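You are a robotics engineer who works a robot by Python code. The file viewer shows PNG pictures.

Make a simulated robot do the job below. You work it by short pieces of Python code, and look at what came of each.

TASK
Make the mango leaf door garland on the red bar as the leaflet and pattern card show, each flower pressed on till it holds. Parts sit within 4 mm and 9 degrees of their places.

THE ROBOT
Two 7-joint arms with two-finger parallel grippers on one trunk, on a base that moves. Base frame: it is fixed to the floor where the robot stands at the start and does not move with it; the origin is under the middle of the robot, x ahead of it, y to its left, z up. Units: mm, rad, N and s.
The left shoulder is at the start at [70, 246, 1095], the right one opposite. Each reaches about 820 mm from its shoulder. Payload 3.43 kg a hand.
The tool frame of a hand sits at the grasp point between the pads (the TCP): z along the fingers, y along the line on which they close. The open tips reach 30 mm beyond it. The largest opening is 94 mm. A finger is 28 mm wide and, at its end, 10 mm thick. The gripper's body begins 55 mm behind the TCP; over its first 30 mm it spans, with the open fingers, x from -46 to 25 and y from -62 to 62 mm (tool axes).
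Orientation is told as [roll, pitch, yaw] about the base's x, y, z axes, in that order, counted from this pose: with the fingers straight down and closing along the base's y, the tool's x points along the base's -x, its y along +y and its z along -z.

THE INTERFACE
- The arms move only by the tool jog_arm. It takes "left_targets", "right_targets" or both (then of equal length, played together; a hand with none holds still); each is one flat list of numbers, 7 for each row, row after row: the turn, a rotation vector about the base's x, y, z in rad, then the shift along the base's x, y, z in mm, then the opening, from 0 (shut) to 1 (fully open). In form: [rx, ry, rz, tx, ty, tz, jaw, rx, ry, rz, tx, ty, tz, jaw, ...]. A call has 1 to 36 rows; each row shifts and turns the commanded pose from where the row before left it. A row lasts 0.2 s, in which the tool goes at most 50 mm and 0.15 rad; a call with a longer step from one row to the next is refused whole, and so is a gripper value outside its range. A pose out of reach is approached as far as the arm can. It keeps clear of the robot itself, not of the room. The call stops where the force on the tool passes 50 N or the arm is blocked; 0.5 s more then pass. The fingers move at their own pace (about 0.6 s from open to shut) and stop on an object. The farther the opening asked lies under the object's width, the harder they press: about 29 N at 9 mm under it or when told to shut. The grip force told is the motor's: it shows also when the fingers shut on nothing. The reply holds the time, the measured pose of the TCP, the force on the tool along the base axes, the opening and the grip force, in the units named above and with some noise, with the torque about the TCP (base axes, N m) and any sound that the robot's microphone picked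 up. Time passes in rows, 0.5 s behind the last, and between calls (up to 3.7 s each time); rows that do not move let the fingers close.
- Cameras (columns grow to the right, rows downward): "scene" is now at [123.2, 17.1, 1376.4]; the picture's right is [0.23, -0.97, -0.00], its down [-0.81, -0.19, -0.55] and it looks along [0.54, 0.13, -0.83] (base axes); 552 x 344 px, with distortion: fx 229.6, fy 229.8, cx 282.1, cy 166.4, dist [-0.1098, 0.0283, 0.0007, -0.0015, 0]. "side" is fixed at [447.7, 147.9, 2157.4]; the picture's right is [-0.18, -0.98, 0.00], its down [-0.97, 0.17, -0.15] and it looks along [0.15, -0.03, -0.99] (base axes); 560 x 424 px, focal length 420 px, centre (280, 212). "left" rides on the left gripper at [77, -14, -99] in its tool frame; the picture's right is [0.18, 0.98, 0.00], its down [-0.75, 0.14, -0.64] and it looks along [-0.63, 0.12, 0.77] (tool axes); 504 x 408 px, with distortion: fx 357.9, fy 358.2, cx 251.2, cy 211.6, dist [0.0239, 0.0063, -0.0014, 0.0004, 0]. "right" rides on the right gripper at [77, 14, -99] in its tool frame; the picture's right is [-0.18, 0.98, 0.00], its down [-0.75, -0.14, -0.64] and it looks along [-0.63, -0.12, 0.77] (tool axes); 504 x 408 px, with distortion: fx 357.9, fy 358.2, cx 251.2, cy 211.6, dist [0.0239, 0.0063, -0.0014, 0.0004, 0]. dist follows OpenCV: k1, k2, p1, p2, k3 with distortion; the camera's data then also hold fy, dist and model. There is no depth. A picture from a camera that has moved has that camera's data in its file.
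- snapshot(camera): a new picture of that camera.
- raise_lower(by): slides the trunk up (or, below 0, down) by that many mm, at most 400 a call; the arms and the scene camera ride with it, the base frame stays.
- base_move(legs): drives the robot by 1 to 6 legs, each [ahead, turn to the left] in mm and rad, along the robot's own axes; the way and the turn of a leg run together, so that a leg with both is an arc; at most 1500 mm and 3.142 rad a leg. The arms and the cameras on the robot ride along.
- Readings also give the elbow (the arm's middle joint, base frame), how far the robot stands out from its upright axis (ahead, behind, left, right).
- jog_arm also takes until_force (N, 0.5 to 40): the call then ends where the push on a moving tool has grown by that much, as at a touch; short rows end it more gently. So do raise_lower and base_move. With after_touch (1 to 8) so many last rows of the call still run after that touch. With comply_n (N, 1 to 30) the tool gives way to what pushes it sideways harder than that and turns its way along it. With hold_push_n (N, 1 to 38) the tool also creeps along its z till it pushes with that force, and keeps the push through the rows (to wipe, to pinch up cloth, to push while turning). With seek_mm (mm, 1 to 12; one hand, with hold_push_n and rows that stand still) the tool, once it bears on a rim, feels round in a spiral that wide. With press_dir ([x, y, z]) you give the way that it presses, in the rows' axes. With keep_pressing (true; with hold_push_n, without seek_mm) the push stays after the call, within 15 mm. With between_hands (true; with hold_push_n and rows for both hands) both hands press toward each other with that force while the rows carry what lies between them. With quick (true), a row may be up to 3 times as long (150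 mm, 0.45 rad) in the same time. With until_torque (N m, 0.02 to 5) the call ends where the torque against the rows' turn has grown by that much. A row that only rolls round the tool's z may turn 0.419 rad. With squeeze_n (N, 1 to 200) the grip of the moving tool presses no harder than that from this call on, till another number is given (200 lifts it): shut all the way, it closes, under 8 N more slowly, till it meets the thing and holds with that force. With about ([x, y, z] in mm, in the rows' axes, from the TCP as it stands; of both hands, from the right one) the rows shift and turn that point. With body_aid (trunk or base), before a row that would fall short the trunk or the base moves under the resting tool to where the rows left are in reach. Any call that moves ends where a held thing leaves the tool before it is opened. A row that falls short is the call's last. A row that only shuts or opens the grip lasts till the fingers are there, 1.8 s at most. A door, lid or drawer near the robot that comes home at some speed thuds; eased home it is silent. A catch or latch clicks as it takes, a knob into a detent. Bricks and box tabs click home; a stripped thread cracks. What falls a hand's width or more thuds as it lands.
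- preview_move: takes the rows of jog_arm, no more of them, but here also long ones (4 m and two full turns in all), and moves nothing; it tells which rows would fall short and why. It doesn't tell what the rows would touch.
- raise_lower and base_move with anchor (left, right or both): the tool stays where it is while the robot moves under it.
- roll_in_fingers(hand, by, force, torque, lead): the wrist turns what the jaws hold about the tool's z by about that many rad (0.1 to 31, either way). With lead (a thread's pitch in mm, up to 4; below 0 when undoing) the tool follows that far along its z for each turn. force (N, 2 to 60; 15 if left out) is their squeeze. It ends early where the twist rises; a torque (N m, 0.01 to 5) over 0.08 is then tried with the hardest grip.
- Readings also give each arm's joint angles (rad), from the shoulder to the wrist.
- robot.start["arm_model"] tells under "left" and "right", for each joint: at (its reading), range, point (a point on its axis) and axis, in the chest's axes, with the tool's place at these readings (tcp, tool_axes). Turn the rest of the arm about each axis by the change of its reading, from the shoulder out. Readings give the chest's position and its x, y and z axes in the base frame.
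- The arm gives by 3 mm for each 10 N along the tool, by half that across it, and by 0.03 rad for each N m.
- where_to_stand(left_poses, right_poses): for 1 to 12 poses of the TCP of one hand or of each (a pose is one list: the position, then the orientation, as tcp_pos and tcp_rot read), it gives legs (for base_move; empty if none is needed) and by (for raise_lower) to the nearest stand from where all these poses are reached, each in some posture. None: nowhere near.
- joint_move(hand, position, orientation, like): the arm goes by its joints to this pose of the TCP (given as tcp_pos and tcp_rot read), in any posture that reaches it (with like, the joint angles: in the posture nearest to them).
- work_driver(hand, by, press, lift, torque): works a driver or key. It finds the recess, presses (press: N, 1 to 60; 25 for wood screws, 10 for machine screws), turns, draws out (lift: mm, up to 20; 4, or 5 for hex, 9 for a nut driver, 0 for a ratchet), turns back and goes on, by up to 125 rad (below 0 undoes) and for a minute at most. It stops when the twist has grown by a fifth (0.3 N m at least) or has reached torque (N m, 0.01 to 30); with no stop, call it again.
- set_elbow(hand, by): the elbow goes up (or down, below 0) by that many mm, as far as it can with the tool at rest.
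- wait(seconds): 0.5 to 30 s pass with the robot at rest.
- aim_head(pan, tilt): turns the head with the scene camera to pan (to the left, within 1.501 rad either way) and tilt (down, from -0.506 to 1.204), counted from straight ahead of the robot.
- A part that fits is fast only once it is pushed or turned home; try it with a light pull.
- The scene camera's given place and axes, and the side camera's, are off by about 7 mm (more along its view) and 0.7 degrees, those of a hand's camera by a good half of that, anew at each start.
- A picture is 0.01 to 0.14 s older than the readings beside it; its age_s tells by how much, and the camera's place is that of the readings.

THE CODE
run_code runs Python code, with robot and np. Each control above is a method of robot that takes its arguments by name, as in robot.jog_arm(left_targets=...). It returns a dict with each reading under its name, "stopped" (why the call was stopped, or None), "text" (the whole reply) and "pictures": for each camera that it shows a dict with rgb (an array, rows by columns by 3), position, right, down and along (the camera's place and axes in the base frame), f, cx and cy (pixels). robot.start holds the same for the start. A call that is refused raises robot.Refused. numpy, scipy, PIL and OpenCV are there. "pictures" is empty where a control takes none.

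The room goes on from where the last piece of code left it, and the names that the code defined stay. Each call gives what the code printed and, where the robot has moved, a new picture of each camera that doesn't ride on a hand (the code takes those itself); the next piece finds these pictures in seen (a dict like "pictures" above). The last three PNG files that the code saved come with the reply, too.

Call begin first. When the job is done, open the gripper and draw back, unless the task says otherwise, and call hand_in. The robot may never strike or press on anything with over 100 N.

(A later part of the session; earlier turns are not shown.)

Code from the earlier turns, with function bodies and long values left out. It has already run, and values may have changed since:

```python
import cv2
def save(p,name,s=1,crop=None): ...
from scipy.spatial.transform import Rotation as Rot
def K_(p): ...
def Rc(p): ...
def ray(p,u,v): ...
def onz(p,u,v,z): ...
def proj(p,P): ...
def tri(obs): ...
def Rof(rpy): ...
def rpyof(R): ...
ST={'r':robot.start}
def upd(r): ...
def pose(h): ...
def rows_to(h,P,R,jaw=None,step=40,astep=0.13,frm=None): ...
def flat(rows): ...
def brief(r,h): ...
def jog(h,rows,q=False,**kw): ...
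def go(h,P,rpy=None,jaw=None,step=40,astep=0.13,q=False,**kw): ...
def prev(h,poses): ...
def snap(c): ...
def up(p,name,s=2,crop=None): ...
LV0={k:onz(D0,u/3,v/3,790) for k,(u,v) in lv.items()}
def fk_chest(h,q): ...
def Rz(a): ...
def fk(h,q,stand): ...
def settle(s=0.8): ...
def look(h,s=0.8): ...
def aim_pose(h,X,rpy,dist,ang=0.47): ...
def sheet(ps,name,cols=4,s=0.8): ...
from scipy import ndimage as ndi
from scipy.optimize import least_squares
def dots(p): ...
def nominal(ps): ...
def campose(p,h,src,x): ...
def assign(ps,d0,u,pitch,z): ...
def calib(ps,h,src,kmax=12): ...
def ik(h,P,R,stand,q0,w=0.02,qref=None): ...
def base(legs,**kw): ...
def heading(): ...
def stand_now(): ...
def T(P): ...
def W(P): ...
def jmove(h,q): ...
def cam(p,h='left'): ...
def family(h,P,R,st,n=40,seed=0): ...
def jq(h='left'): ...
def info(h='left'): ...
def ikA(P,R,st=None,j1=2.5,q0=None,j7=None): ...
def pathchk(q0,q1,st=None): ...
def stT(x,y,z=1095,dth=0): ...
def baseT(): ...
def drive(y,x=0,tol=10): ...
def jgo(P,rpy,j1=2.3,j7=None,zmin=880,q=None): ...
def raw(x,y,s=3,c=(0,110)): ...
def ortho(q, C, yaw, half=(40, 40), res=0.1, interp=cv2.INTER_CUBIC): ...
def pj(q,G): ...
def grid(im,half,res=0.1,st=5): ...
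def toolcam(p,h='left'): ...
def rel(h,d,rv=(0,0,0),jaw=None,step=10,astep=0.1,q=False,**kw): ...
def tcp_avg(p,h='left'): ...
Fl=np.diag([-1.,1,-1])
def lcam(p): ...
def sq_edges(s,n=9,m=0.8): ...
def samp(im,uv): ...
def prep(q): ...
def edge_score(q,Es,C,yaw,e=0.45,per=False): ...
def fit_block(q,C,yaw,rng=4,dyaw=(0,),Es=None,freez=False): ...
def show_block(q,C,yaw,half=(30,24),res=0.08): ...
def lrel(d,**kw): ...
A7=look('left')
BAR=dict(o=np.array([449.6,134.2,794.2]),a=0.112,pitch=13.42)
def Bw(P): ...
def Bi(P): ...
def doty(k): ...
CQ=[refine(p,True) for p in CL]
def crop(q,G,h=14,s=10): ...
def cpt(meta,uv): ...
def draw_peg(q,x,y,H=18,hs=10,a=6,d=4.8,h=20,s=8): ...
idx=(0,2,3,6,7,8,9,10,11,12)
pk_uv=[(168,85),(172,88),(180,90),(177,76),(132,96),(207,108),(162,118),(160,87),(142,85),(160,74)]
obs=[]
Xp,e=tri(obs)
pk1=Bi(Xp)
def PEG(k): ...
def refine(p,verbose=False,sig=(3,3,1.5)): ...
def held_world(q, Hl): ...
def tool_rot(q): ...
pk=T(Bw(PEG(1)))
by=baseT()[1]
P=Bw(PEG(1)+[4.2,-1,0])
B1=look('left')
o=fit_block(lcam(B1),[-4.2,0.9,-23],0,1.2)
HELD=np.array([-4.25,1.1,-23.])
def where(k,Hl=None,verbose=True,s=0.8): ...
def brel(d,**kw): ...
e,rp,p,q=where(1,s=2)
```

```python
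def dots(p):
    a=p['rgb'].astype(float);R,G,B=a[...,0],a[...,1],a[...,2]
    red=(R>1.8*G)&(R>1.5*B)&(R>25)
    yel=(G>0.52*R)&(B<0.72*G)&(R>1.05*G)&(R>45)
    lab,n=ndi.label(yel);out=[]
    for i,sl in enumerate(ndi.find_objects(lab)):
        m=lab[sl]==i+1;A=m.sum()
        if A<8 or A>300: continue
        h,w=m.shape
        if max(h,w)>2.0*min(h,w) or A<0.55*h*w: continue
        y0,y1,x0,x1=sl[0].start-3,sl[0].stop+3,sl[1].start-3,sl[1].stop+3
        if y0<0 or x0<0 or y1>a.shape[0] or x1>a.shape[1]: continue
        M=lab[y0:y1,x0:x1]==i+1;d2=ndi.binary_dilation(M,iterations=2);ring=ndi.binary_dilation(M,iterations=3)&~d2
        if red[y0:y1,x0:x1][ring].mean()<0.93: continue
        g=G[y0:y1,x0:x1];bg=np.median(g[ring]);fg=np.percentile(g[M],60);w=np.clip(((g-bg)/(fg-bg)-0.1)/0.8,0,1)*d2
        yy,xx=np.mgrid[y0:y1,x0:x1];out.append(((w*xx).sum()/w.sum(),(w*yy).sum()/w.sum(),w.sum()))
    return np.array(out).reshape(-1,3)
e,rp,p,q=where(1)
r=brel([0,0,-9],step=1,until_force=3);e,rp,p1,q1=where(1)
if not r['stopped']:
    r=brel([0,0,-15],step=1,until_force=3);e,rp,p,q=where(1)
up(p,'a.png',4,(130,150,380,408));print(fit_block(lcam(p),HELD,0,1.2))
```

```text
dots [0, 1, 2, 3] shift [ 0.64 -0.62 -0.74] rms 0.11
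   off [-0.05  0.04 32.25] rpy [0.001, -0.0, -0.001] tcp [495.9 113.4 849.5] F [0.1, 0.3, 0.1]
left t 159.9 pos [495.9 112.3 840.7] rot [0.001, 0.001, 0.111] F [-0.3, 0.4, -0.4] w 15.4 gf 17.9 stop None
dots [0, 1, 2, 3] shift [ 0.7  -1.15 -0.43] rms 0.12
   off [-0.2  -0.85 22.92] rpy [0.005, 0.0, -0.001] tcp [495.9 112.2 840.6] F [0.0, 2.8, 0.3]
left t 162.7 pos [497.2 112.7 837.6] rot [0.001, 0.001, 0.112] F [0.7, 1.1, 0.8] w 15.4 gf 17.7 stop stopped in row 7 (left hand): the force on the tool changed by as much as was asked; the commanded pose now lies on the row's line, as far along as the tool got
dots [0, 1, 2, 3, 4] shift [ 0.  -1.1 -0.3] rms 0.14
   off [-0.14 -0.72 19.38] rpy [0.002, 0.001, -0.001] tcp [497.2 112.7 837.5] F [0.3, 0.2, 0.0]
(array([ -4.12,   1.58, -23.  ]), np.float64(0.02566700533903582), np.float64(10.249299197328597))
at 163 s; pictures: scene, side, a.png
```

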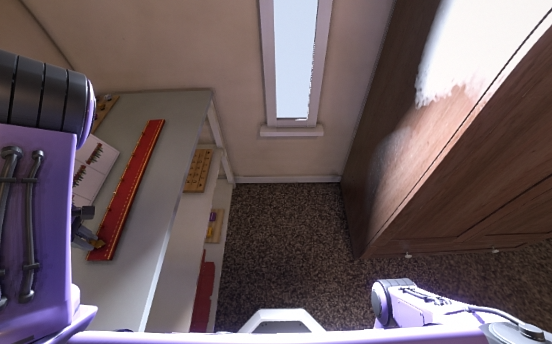

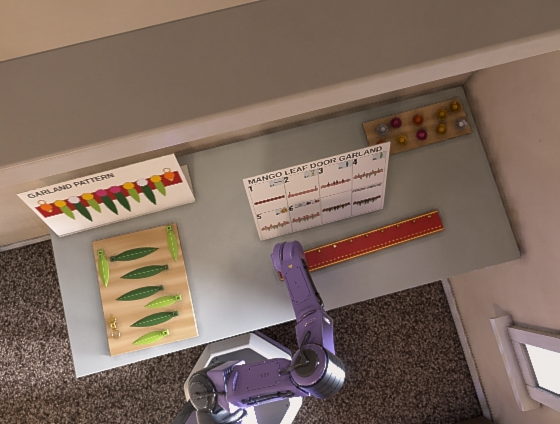

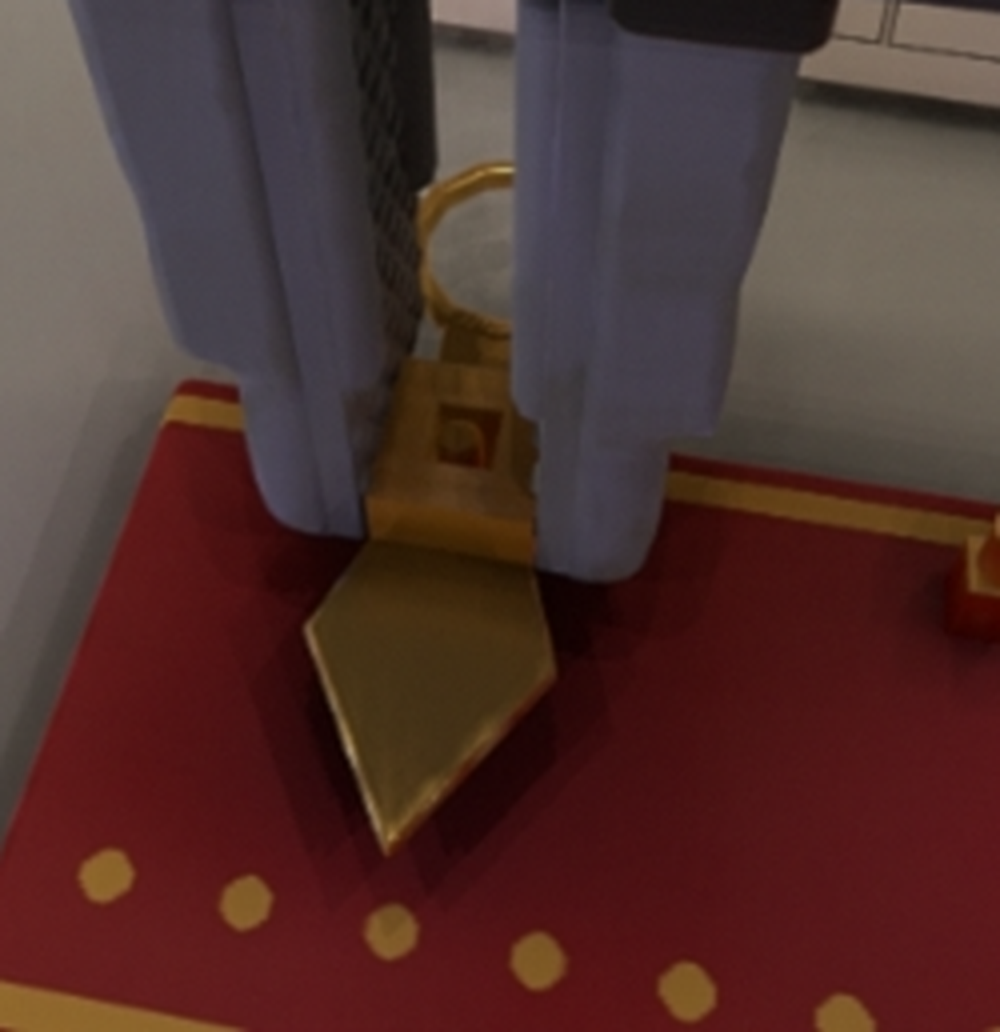

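```python
brel([-e[0],-e[1],0.3]);e,rp,p,q=where(1)
r=brel([-e[0],-e[1],-3],step=0.75,until_force=3);e,rp,p,q=where(1)
if not r['stopped']:
    r=brel([-e[0]/2,-e[1]/2,-10],step=1,until_force=3);e,rp,p,q=where(1)
up(p,'a.png',4,(130,150,380,408));print(fit_block(lcam(p),HELD,0,1.2))
```

```text
left t 163.7 pos [497.2 112.7 837.5] rot [0.001, 0.001, 0.112] F [0.4, -0.5, -0.4] w 15.4 gf 18.3 stop None
dots [0, 1, 2, 3, 4] shift [ 0.03 -1.18 -0.33] rms 0.13
   off [-0.11 -0.69 19.35] rpy [0.002, 0.001, -0.001] tcp [497.2 112.8 837.5] F [-0.1, -0.1, -0.1]
left t 166.0 pos [497.5 113.1 837.2] rot [0.001, 0.001, 0.112] F [1.4, -0.1, 0.5] w 15.4 gf 17.8 stop stopped in row 5 (left hand): the force on the tool changed by as much as was asked; the commanded pose now lies on the row's line, as far along as the tool got
dots [0, 1, 2, 3] shift [ 0.09 -1.06 -0.58] rms 0.12
   off [ 0.25 -0.34 18.81] rpy [0.002, 0.001, -0.001] tcp [497.5 113.1 837.2] F [0.0, 0.6, 1.3]
(array([ -4.09,   1.56, -23.  ]), np.float64(0.03147919884380261), np.float64(10.340502858199848))
at 167 s; pictures: scene, side, a.png
```

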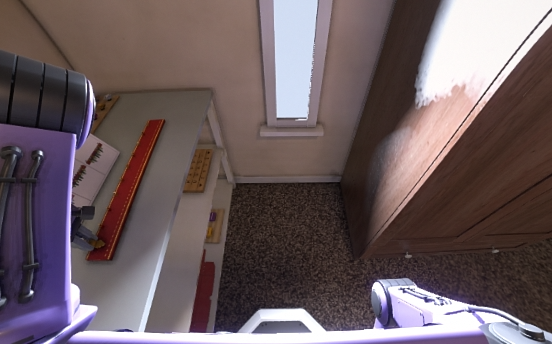

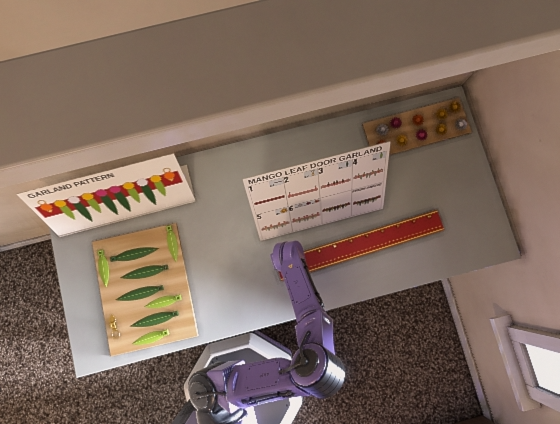

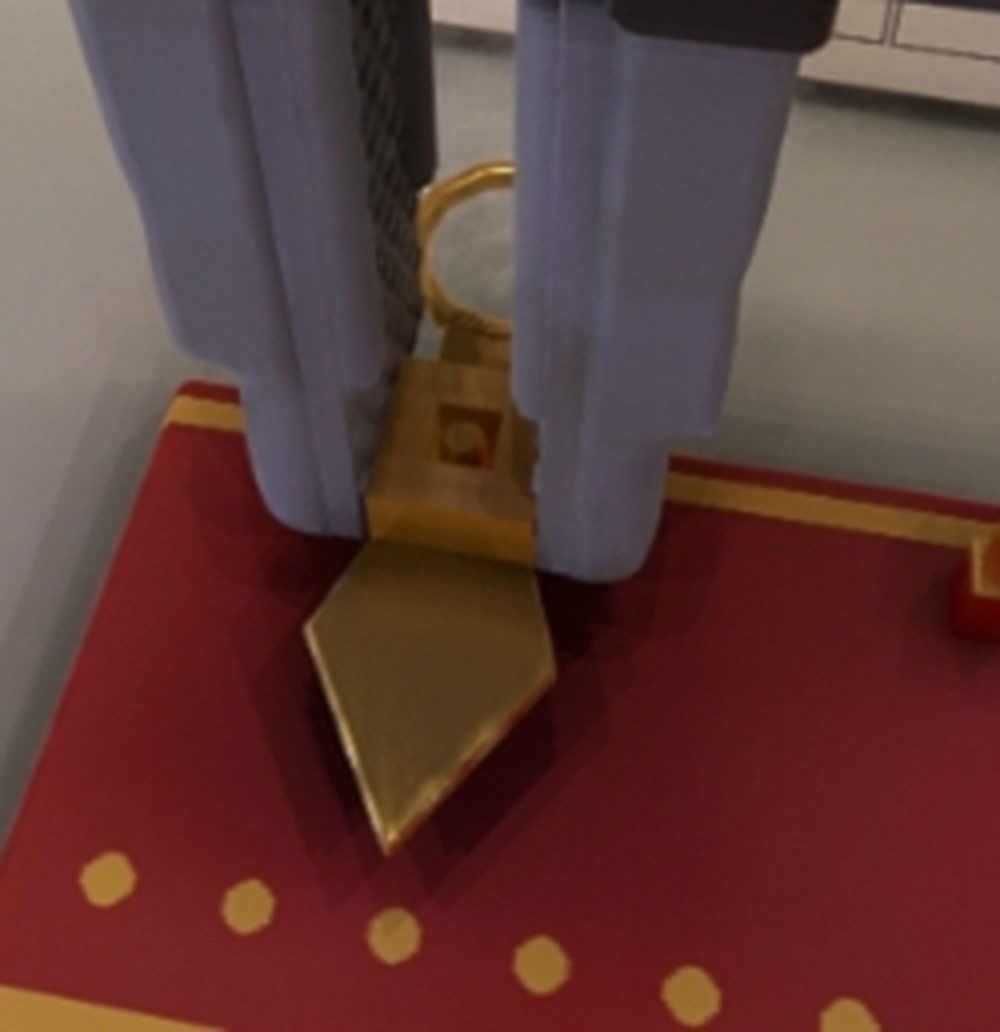

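```python
def zoom(p,Hl,half=(12,12),res=0.03,gain=True):
    q=lcam(p);im=ortho(q,Hl,0,half,res).astype(float)
    if gain: im=np.clip(im*230/np.percentile(im,99.5),0,255)
    im=im.astype(np.uint8).copy()
    for s in(16,6.7):
        for a in(-1,1):
            for b in(-1,1):
                cv2.drawMarker(im,(int(round((half[1]-b*s/2)/res)),int(round((half[0]-a*s/2)/res))),(0,255,255),cv2.MARKER_CROSS,20,1)
    cv2.drawMarker(im,(int(half[1]/res),int(half[0]/res)),(0,255,255),cv2.MARKER_CROSS,12,1)
    return im
save(np.hstack([zoom(p,HELD),zoom(A7,HELD)]),'a.png');print(r['text'])
```

```text
time: 166.0
left_tcp_pos: [497.5, 113.1, 837.2]
left_tcp_rot: [0.001, 0.001, 0.112]
left_force: [1.4, -0.1, 0.5]
left_moment: [-0.02, -0.02, 0.01]
left_grip_width: 15.4
left_grip_force: 17.8
left_joint angles: [2.19, -0.056, -0.92, 2.066, 1.412, -0.948, 0.225]
left_elbow: [243.9, 104.0, 1245.6]
right_tcp_pos: [-308.4, 623.4, 527.2]
right_tcp_rot: [0.134, 1.115, -1.339]
right_force: [0.4, -0.3, -0.8]
right_moment: [0.03, 0.03, -0.01]
right_grip_width: 93.8
right_grip_force: 0.1
right_joint angles: [0.511, 0.023, -0.007, 1.473, 0.04, -0.183, -0.038]
right_elbow: [-272.8, 196.6, 827.2]
left joints allow a turn about the tool's z of: [4.538, -2.793]
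trunk travel left (down, up): [-674.0, 166.0]
robot x, y, heading: [-31.3, 401.6, -1.491]
stands out: [398.0, 277.0, 556.0, 321.0]
chest position: [-32.9, 400.7, 1093.6]
chest axes: [[0.0774, -0.997, 0.0], [0.997, 0.0774, -0.0001], [0.0001, 0.0, 1.0]]
head pan, tilt: [-0.002, 0.901]
stopped in row 5 (left hand): the force on the tool changed by as much as was asked; the commanded pose now lies on the row's line, as far along as the tool got
at 167 s; pictures: a.png
```

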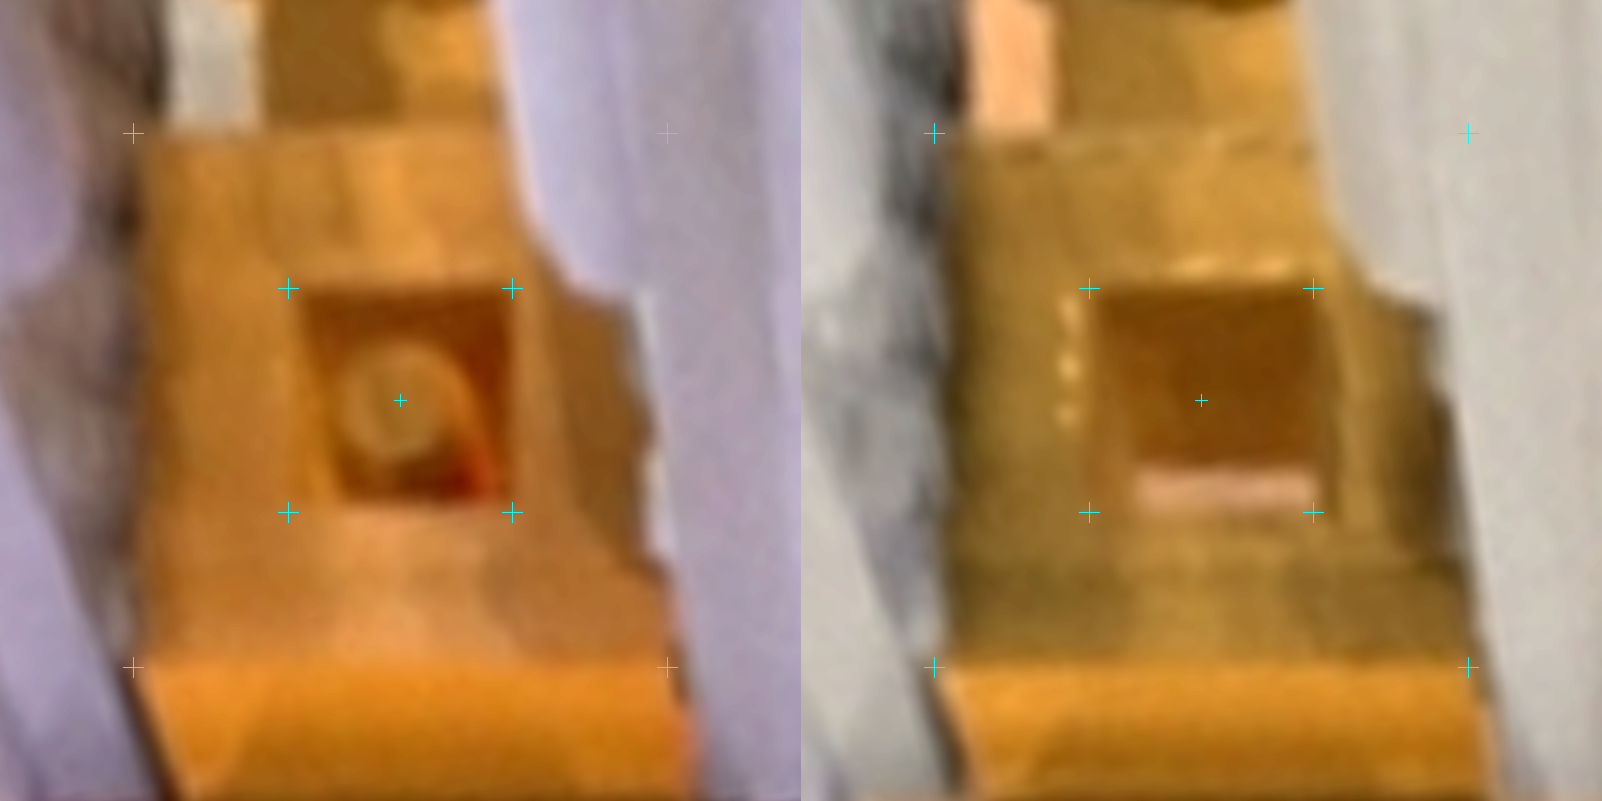

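```python
HELD=np.array([-4.2,0.92,-23.])
brel([-0.1,0.6,0.5]);e,rp,p,q=where(1)
r=brel([0,0,-4],step=0.75,until_force=4);e,rp,p,q=where(1)
if not r['stopped']:
    r=brel([0,0,-9],step=1,until_force=4);e,rp,p,q=where(1)
save(zoom(p,HELD),'a.png')
```

```text
left t 167.0 pos [497.5 113.1 837.2] rot [0.001, 0.001, 0.112] F [-0.5, 0.8, 0.8] w 15.4 gf 17.7 stop None
dots [0, 1, 2, 3] shift [ 0.08 -1.06 -0.57] rms 0.12
   off [ 0.29 -0.53 18.82] rpy [0.002, 0.001, -0.001] tcp [497.5 113.1 837.2] F [-0.4, 0.0, 0.1]
left t 169.3 pos [496.9 113.8 834.3] rot [0.001, -0.001, 0.112] F [2.1, 0.0, 0.6] w 15.4 gf 17.4 stop None
dots [0, 1, 2, 3, 4] shift [ 0.66 -0.88  0.02] rms 0.17
   off [ 0.32 -0.4  16.12] rpy [0.002, -0.001, 0.0] tcp [496.5 113.8 834.1] F [2.5, -0.5, -0.1]
left t 172.7 pos [497.2 112.9 827.1] rot [0.001, 0.001, 0.112] F [-0.4, -0.2, 1.2] w 15.4 gf 17.6 stop stopped in row 10 (left hand): the force on the tool changed by as much as was asked; the commanded pose now lies on the row's line, as far along as the tool got
dots [0, 1, 2, 3, 4] shift [ 0.25 -0.11  0.03] rms 0.18
   off [ 0.31 -0.44  9.77] rpy [0.001, 0.0, -0.0] tcp [497.3 112.9 827.1] F [0.0, 0.0, 0.9]
at 173 s; pictures: scene, side, a.png
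```

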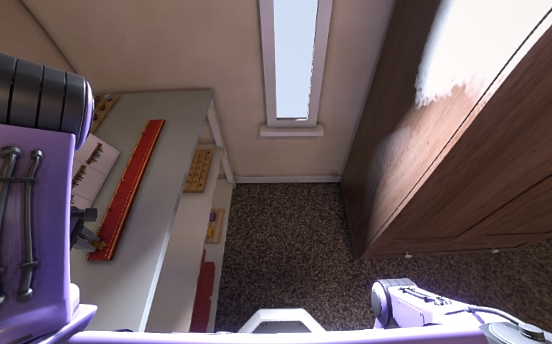

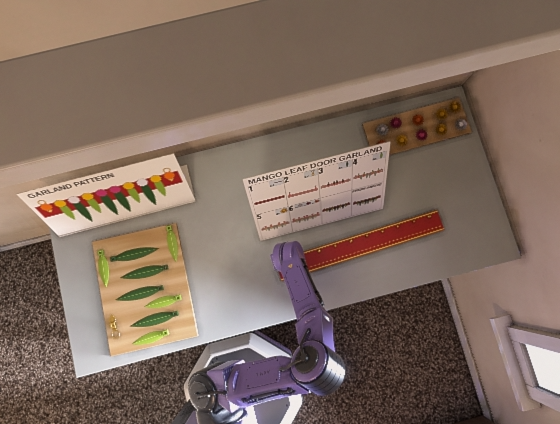

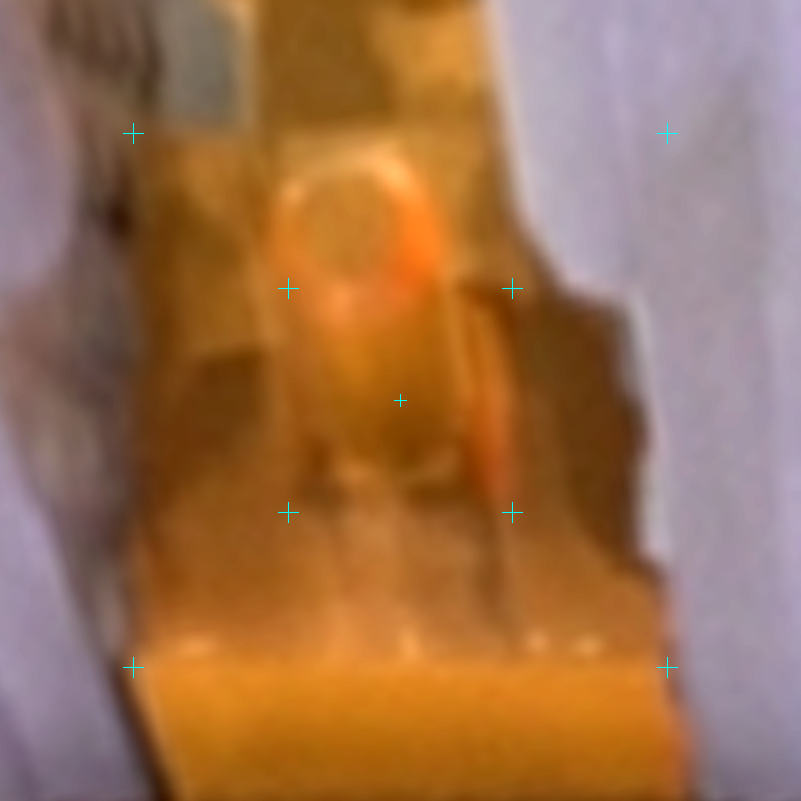

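```python
def release(jaw=0.3,up_=45):
    jog('left',[[0,0,0,0,0,0,jaw]],q=True);settle(0.5);rel('left',[0,0,up_],step=9,q=True)
release();p=look('left');q=refine(p,True);up(p,'a.png',3,(0,110,504,408))
o=fit_block(q,Bw(PEG(1)+[0,0,10]),BAR['a'],1.2);print(Bi(o[0])-PEG(1),o[1]-BAR['a']);save(show_block(q,*o[:2],half=(45,40),res=0.1),'b.png')
```

```text
dots [0] shift [ 1.07 -0.8  -0.01] rms 0.0
[ 0.15 -0.32 10.  ] -0.014719962998228447
at 177 s; pictures: scene, side, a.png, b.png
```

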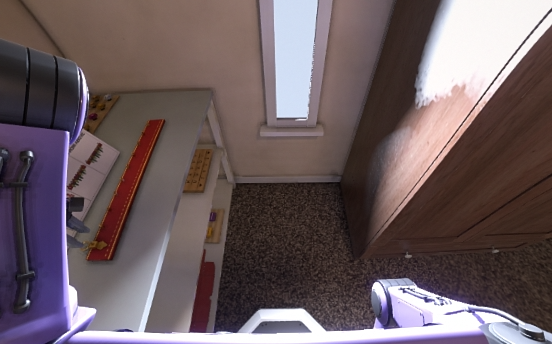

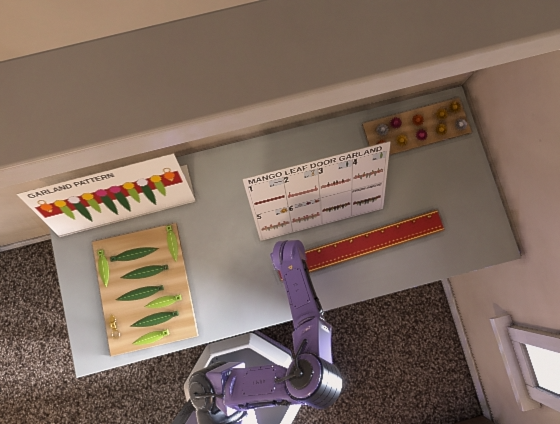

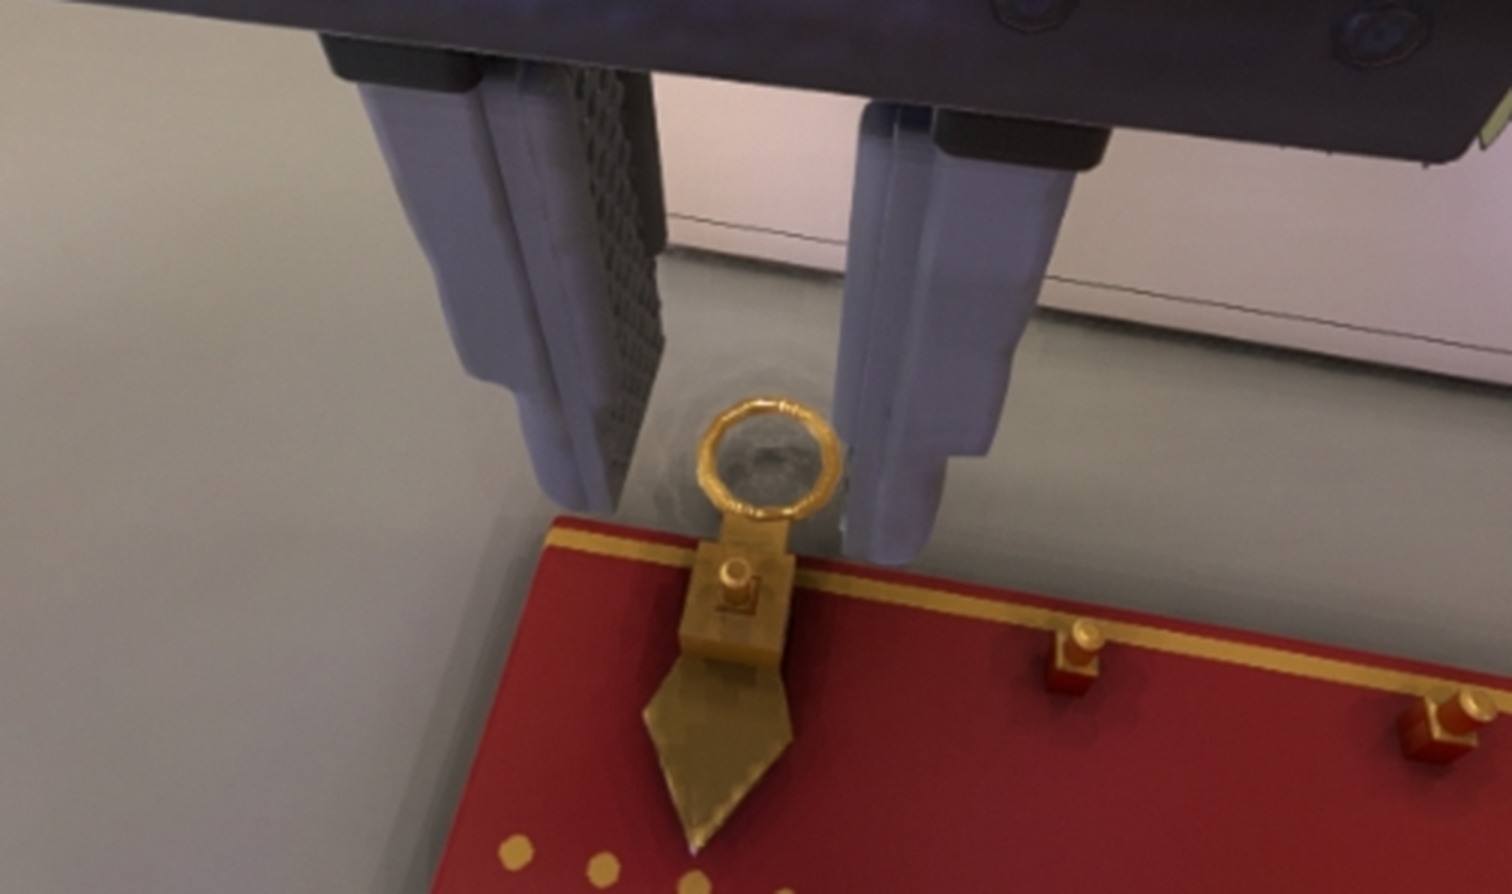

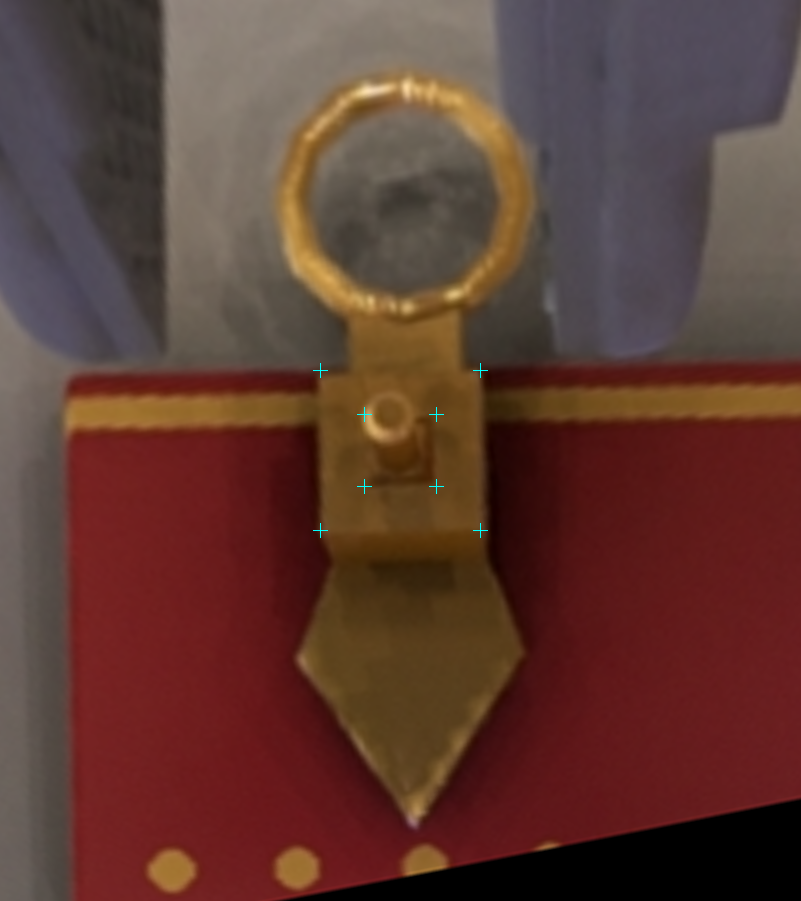

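```python
def travel(by,PT,yaw,j1=2.3,z=930,j7=None):
    # raise, set the arm for table point PT as seen from stand by, then drive there
    P=pose('left')[0]
    if P[2]<z-15: rel('left',[0,0,z-P[2]],step=20,q=True)
    b0=baseT()[1];jgo(W([PT[0],PT[1]+b0-by,z]),[0,0,yaw],j1=j1,j7=j7,zmin=865);drive(by)
HB=T(LV0['Hb'])+[0,-6,0]
rel('left',[0,0,60],step=20,q=True)
drive(970)
q_,e_=ikA(W([HB[0],HB[1],930]),[0,0,-3.06],j1=2.55,j7=-2.3);print(q_,e_,pathchk(jq(),q_))
```

```text
drive -> [2.623, 977.794, -0.006] stop None
[ 2.55 -0.26 -0.89  2.24  1.11 -1.02 -2.65] 1.7053025658242402e-13 [[505.99 646.32 930.59]
 [500.47 646.63 930.29]
 [495.   647.   930.04]
 [489.57 647.43 929.86]
 [484.2  647.93 929.74]
 [478.89 648.48 929.66]
 [473.64 649.1  929.64]
 [468.45 649.79 929.67]
 [463.34 650.54 929.74]
 [458.29 651.37 929.85]
 [453.33 652.26 930.  ]]
at 182 s; pictures: scene, side
```

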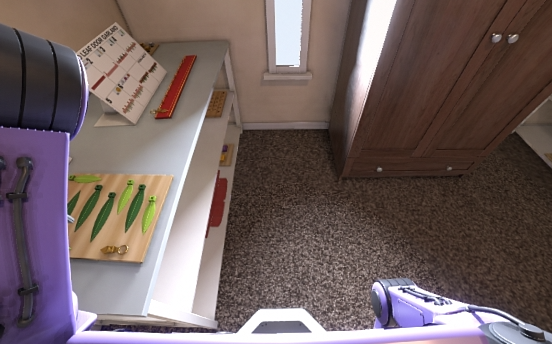

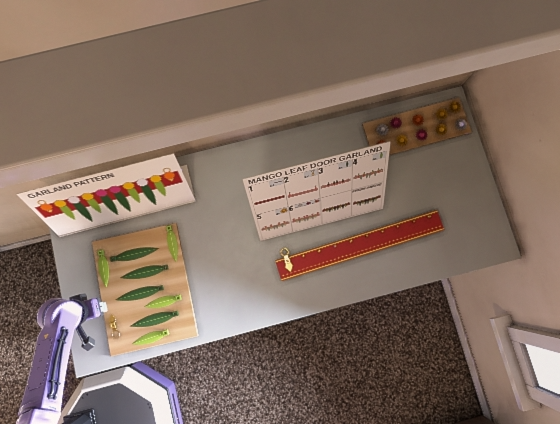

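```python
jgo(W([HB[0],HB[1],930]),[0,0,-3.06],q=q_);go('left',W([HB[0],HB[1],890]),[0,0,-3.06],jaw=0.32,step=15);info()
p=look('left');o=fit_block(cam(p),W([HB[0],HB[1],799.7]),-3.06,8,(-.16,-.08,0,.08,.16));print(o,T(o[0]))
up(p,'a.png',3,(0,110,504,408));save(show_block(cam(p),*o[:2],half=(45,40),res=0.1),'b.png')
```

```text
left t 185.7 pos [399.  686.6 929.3] rot [-0.003, -0.003, -3.058] F [-0.3, -0.8, 0.0] w 28.5 gf 0.1 stop None
   q [ 2.57 -0.24 -0.88  2.24  1.07 -1.   -2.63] elbow T [ 201.66  734.09 1322.8 ] tcp T [453.25 652.07 929.3 ]
left t 186.9 pos [398.9 686.9 890.6] rot [0.006, -0.001, -3.059] F [-0.2, 0.6, -0.6] w 30.6 gf 0.0 stop None
   q [ 2.54 -0.13 -0.81  2.25  1.06 -0.83 -2.71] elbow T [ 231.54  722.74 1317.9 ] tcp T [453.17 652.37 890.6 ]
(array([392.84, 689.66, 799.7 ]), np.float64(-3.031856432361213), np.float64(16.645647260347268)) [447.35 655.62 799.7 ]
at 188 s; pictures: scene, side, a.png, b.png
```

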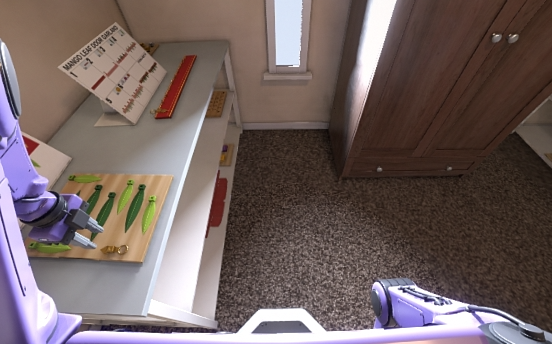

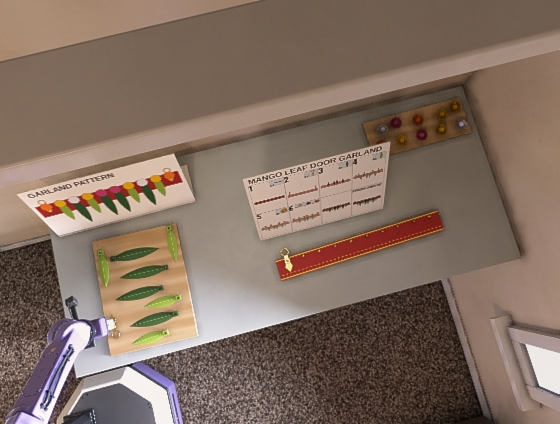

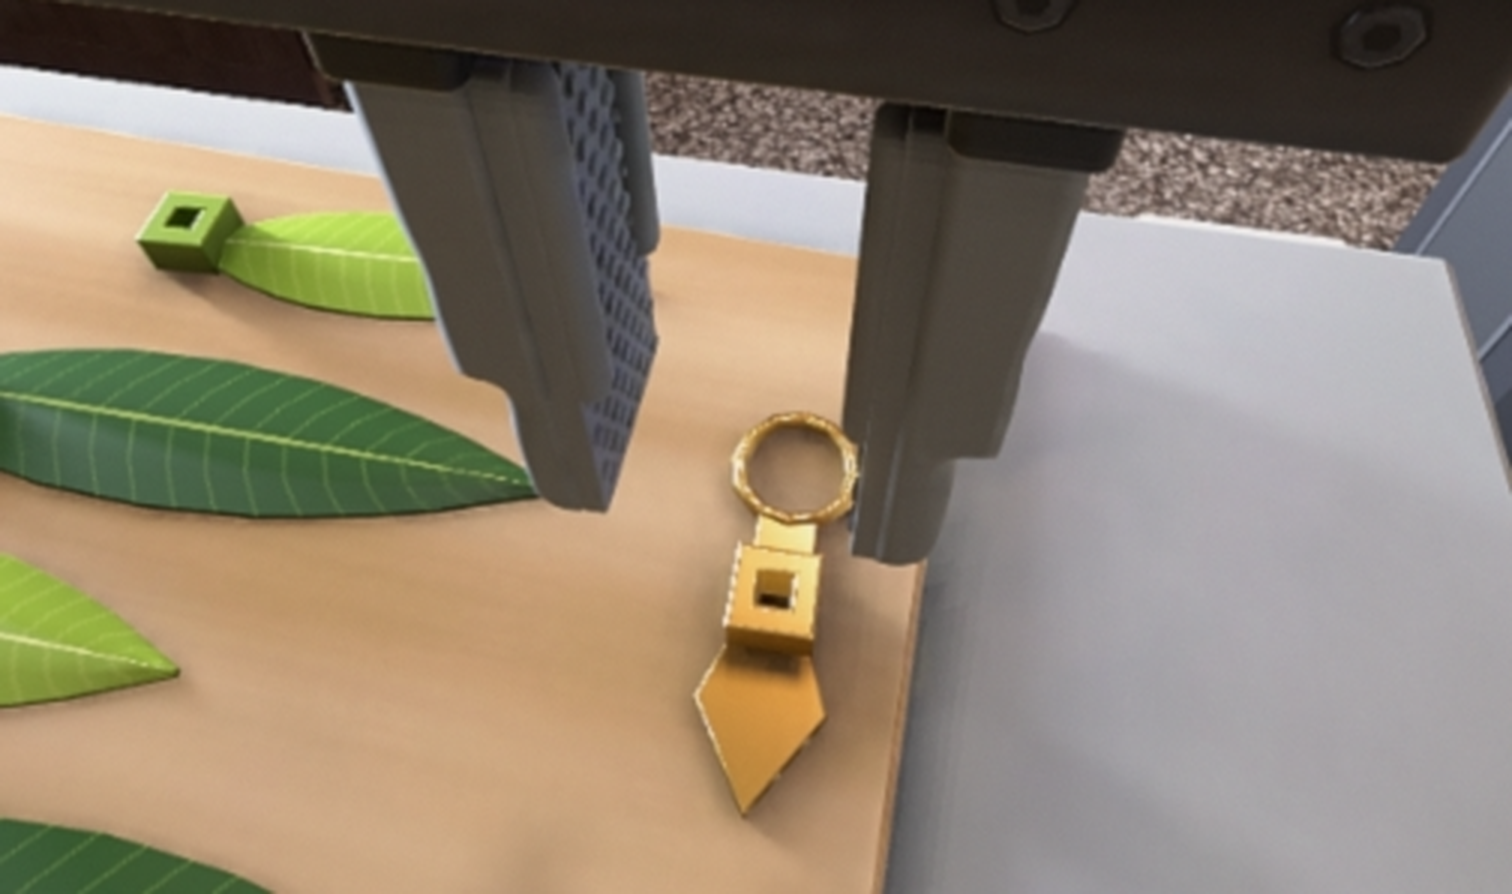

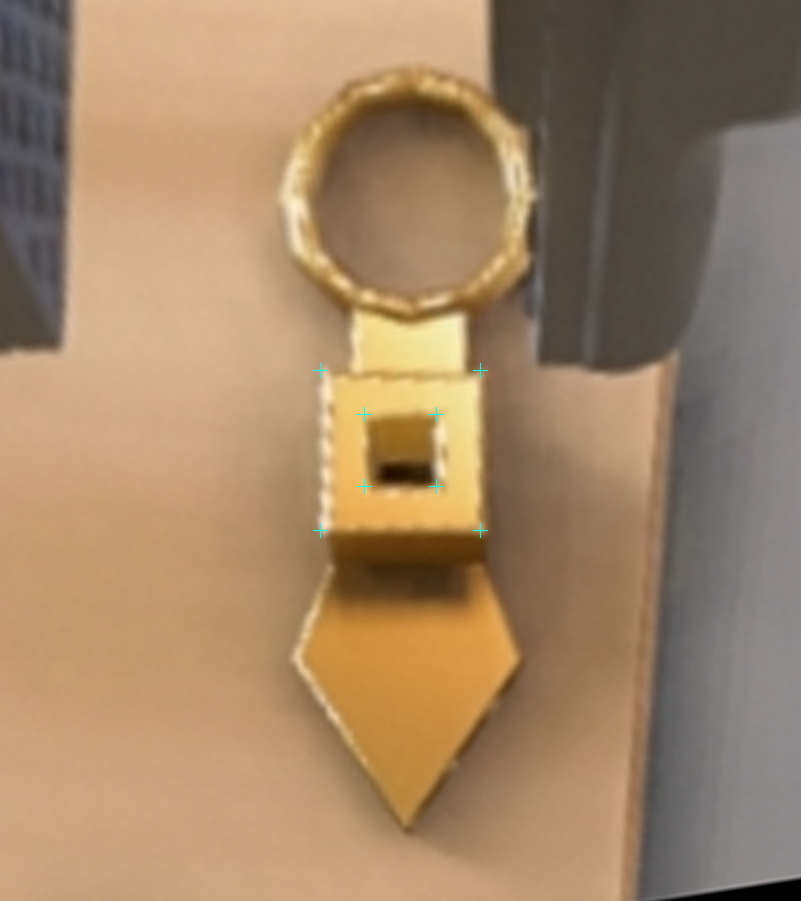

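```python
BLK=sq_edges(15.8)+sq_edges(6.8,5,0.7)
ZB=799.7
def wrap(a): return (a+np.pi)%(2*np.pi)-np.pi
def move_held_to(p,q,Hl,target,yaw,tilt=(0,0),step=8,**kw):
    # one relative move that brings level-tool point Hl to target, tool upright at yaw
    R=tool_rot(q);Rn=Rof([tilt[0],tilt[1],yaw]);Pt=held_world(q,[0,0,0]);Pn=np.array(target)-Rn@Fl@np.array(Hl,float)
    return rel('left',Pn-Pt,Rot.from_matrix(Rn@R.T).as_rotvec(),step=step,**kw)
def approach(p,o,bx=-3.5,jaw=0.32):
    C,yaw=o[0],o[1]
    move_held_to(p,cam(p),[bx,0.9,-30],[C[0],C[1],ZB+12],yaw,jaw=jaw,q=True)
    p=look('left');o=fit_block(cam(p),C,yaw,2.4,(-.03,0,.03));print('at 842:',T(o[0]),round(o[1],3),round(o[2],1))
    move_held_to(p,cam(p),[bx,0.9,-30],[o[0][0],o[0][1],ZB-3],o[1],q=True,step=4)
    r=rel('left',[0,0,-12],step=1.2,until_force=3,q=True)
    p=look('left');ol=fit_block(lcam(p),[bx,0.9,-20],0,3);print('touch z',tcp_avg(p)[0][2],'block',ol)
    return p,ol,o
p,ol,oHb=approach(p,o)
lrel([ol[0][0]+3.5,ol[0][1]-0.9,3],step=1.5);p2=look('left');print(tcp_avg(p2)[0][2],fit_block(lcam(p2),[-3.5,0.9,-23],0,2))
r=jog('left',[[0,0,0,0,0,0,0]],squeeze_n=20);p3=look('left');print(tcp_avg(p3)[0][2],fit_block(lcam(p3),[-3.5,0.9,-23],0,2))
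rel('left',[0,0,40],step=8);p4=look('left');oh=fit_block(lcam(p4),[-3.5,0.9,-23],0,2);print(oh)
save(np.hstack([show_block(lcam(p),ol[0],0),show_block(lcam(p3),oh[0],0),show_block(lcam(p4),oh[0],0)]),'a.png');save(zoom(p4,oh[0]),'b.png')
```

```text
Traceback (most recent call last):
  File "code45", line 17, in <module>
    p,ol,oHb=approach(p,o)
             ~~~~~~~~^^^^^
  File "code45", line 11, in approach
    move_held_to(p,cam(p),[bx,0.9,-30],[C[0],C[1],ZB+12],yaw,jaw=jaw,q=True)
    ~~~~~~~~~~~~^^^^^^^^^^^^^^^^^^^^^^^^^^^^^^^^^^^^^^^^^^^^^^^^^^^^^^^^^^^^
TypeError: move_held_to() got multiple values for argument 'q'
at 188 s; pictures: none, as the robot has not moved
```

```python
def move_held_to(p,cq,Hl,target,yaw,tilt=(0,0),step=8,**kw):
    R=tool_rot(cq);Rn=Rof([tilt[0],tilt[1],yaw]);Pt=held_world(cq,[0,0,0]);Pn=np.array(target)-Rn@Fl@np.array(Hl,float)
    return rel('left',Pn-Pt,Rot.from_matrix(Rn@R.T).as_rotvec(),step=step,**kw)
p,ol,oHb=approach(p,o)
lrel([ol[0][0]+3.5,ol[0][1]-0.9,3],step=1.5);p2=look('left');print(tcp_avg(p2)[0][2],fit_block(lcam(p2),[-3.5,0.9,-23],0,2))
r=jog('left',[[0,0,0,0,0,0,0]],squeeze_n=20);p3=look('left');print(tcp_avg(p3)[0][2],fit_block(lcam(p3),[-3.5,0.9,-23],0,2))
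rel('left',[0,0,40],step=8);p4=look('left');oh=fit_block(lcam(p4),[-3.5,0.9,-23],0,2);print(oh)
save(np.hstack([show_block(lcam(p),ol[0],0),show_block(lcam(p3),oh[0],0),show_block(lcam(p4),oh[0],0)]),'a.png');save(zoom(p4,oh[0]),'b.png')
```

```text
at 842: [447.21 655.69 799.7 ] -3.038 19.2
left t 193.7 pos [388.9 690.  819.2] rot [0.003, 0.008, -3.037] F [-1.0, -0.1, 0.4] w 30.6 gf 0.2 stop stopped in row 8 (left hand): the force on the tool changed by as much as was asked; the commanded pose now lies on the row's line, as far along as the tool got
touch z 819.4980702887011 block (array([ -3.79,   1.27, -20.  ]), np.float64(0.0056041591194741615), np.float64(19.679179840204462))
left t 195.6 pos [388.9 688.9 824. ] rot [0.003, 0.008, -3.037] F [0.4, 0.1, -0.2] w 30.6 gf 0.1 stop None
823.4983038165689 (array([ -3.63,   1.32, -23.  ]), np.float64(0.012726765187614364), np.float64(19.69143734262063))
left t 197.3 pos [389.  689.1 824. ] rot [0.003, 0.008, -3.037] F [0.6, -0.7, 1.2] w 15.6 gf 18.1 stop None
823.4802672249666 (array([ -3.49,   1.35, -23.  ]), np.float64(-0.00013337218631417918), np.float64(18.081703702760517))
left t 199.6 pos [387.5 689.6 864.3] rot [0.003, 0.008, -3.037] F [-0.1, 0.3, -0.5] w 15.6 gf 18.6 stop None
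(array([ -3.44,   1.37, -23.  ]), np.float64(0.0067434158628577575), np.float64(18.487918708932202))
at 200 s; pictures: scene, side, a.png, b.png
```

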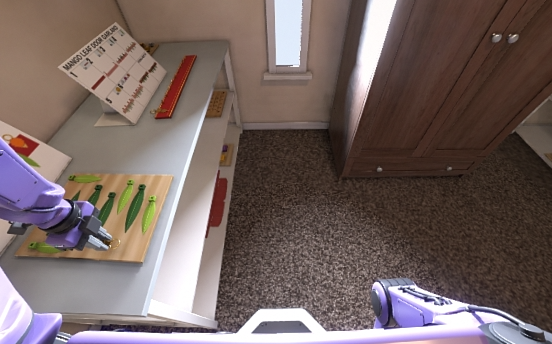

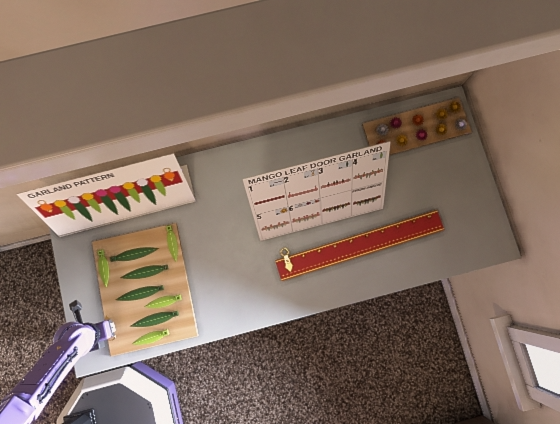

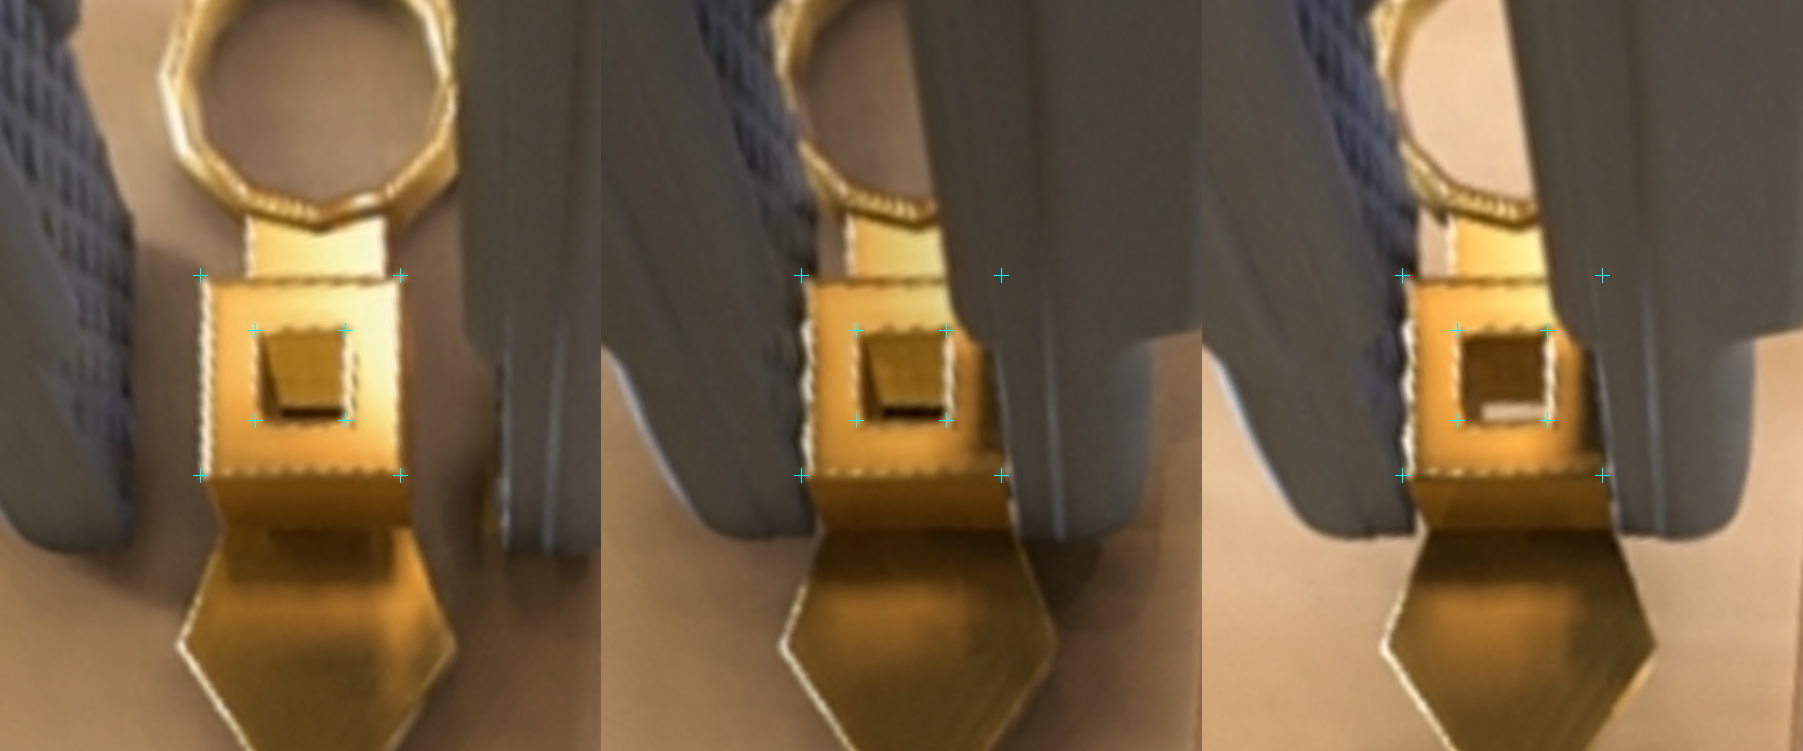

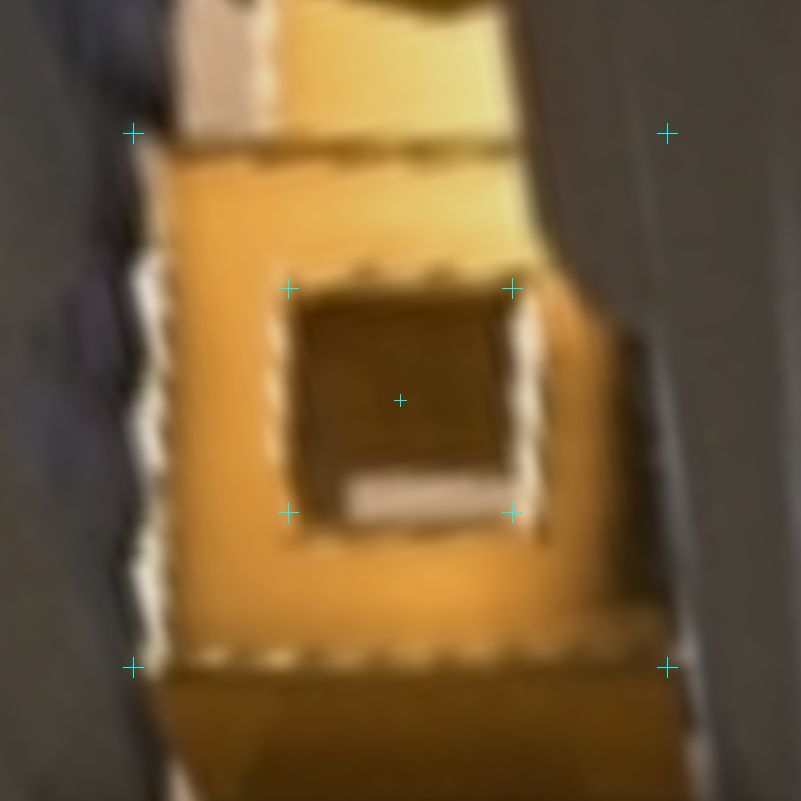

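```python
HELD=np.array([-3.6,1.2,-23.]);SV=[]
pk=T(Bw(PEG(4)));travel(pk[1]+330,pk+[-15,0,0],BAR['a'])
for k in(4,7,10):
    pk=T(Bw(PEG(k)));drive(pk[1]+330)
    P=Bw(PEG(k)+[-12,0,0]);go('left',[P[0],P[1],875],[0,0,BAR['a']],step=20,q=True);info()
    p=look('left');q=refine(p,True);SV.append(p)
print(ST['r']['stands out'])
sheet([draw_peg(refine(p),*PEG(k+j)[:2],hs=10.5,a=5.7) for p,k in zip(SV,(4,7,10)) for j in(-1,1)][:5],'b.png',5,1);up(p,'a.png',3,(0,110,504,408))
```

```text
left t 204.9 pos [435.8 685.3 929.3] rot [-0.002, 0.001, 0.114] F [-0.2, 0.1, -0.9] w 15.6 gf 18.5 stop None
   q [ 2.37 -0.24 -1.04  2.14  1.28 -1.17  0.43] elbow T [ 204.31  693.84 1287.7 ] tcp T [489.82 647.79 929.3 ]
drive -> [4.61, 232.289, 0.012] stop None
   q [ 2.29 -0.18 -0.95  2.15  1.36 -1.02  0.3 ] elbow T [ 226.09  -66.11 1269.9 ] tcp T [492.41 -90.34 875.7 ]
dots [6, 7, 8, 9, 10, 11, 12, 13, 14, 15, 16, 17, 18, 19] shift [ 0.09 -1.07 -0.02] rms 0.15
drive -> [6.231, 80.46, 0.012] stop None
   q [ 2.28 -0.16 -0.95  2.11  1.35 -1.03  0.33] elbow T [ 234.11 -220.67 1270.7 ] tcp T [ 498.87 -249.18  874.3 ]
dots [18, 19, 20, 21, 22, 23, 24, 25, 26, 27, 28, 29, 30, 31] shift [-0.85 -0.48 -0.17] rms 0.3
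drive -> [7.793, -83.203, 0.01] stop None
   q [ 2.27 -0.15 -0.95  2.1   1.35 -1.03  0.33] elbow T [ 236.09 -379.25 1268.  ] tcp T [ 504.87 -413.91  875.4 ]
dots [30, 31, 32, 33, 34, 35, 36, 37, 39, 40] shift [-2.67  0.76 -0.29] rms 0.26
[393.0, 277.0, 544.0, 321.0]
at 219 s; pictures: scene, side, b.png, a.png
```

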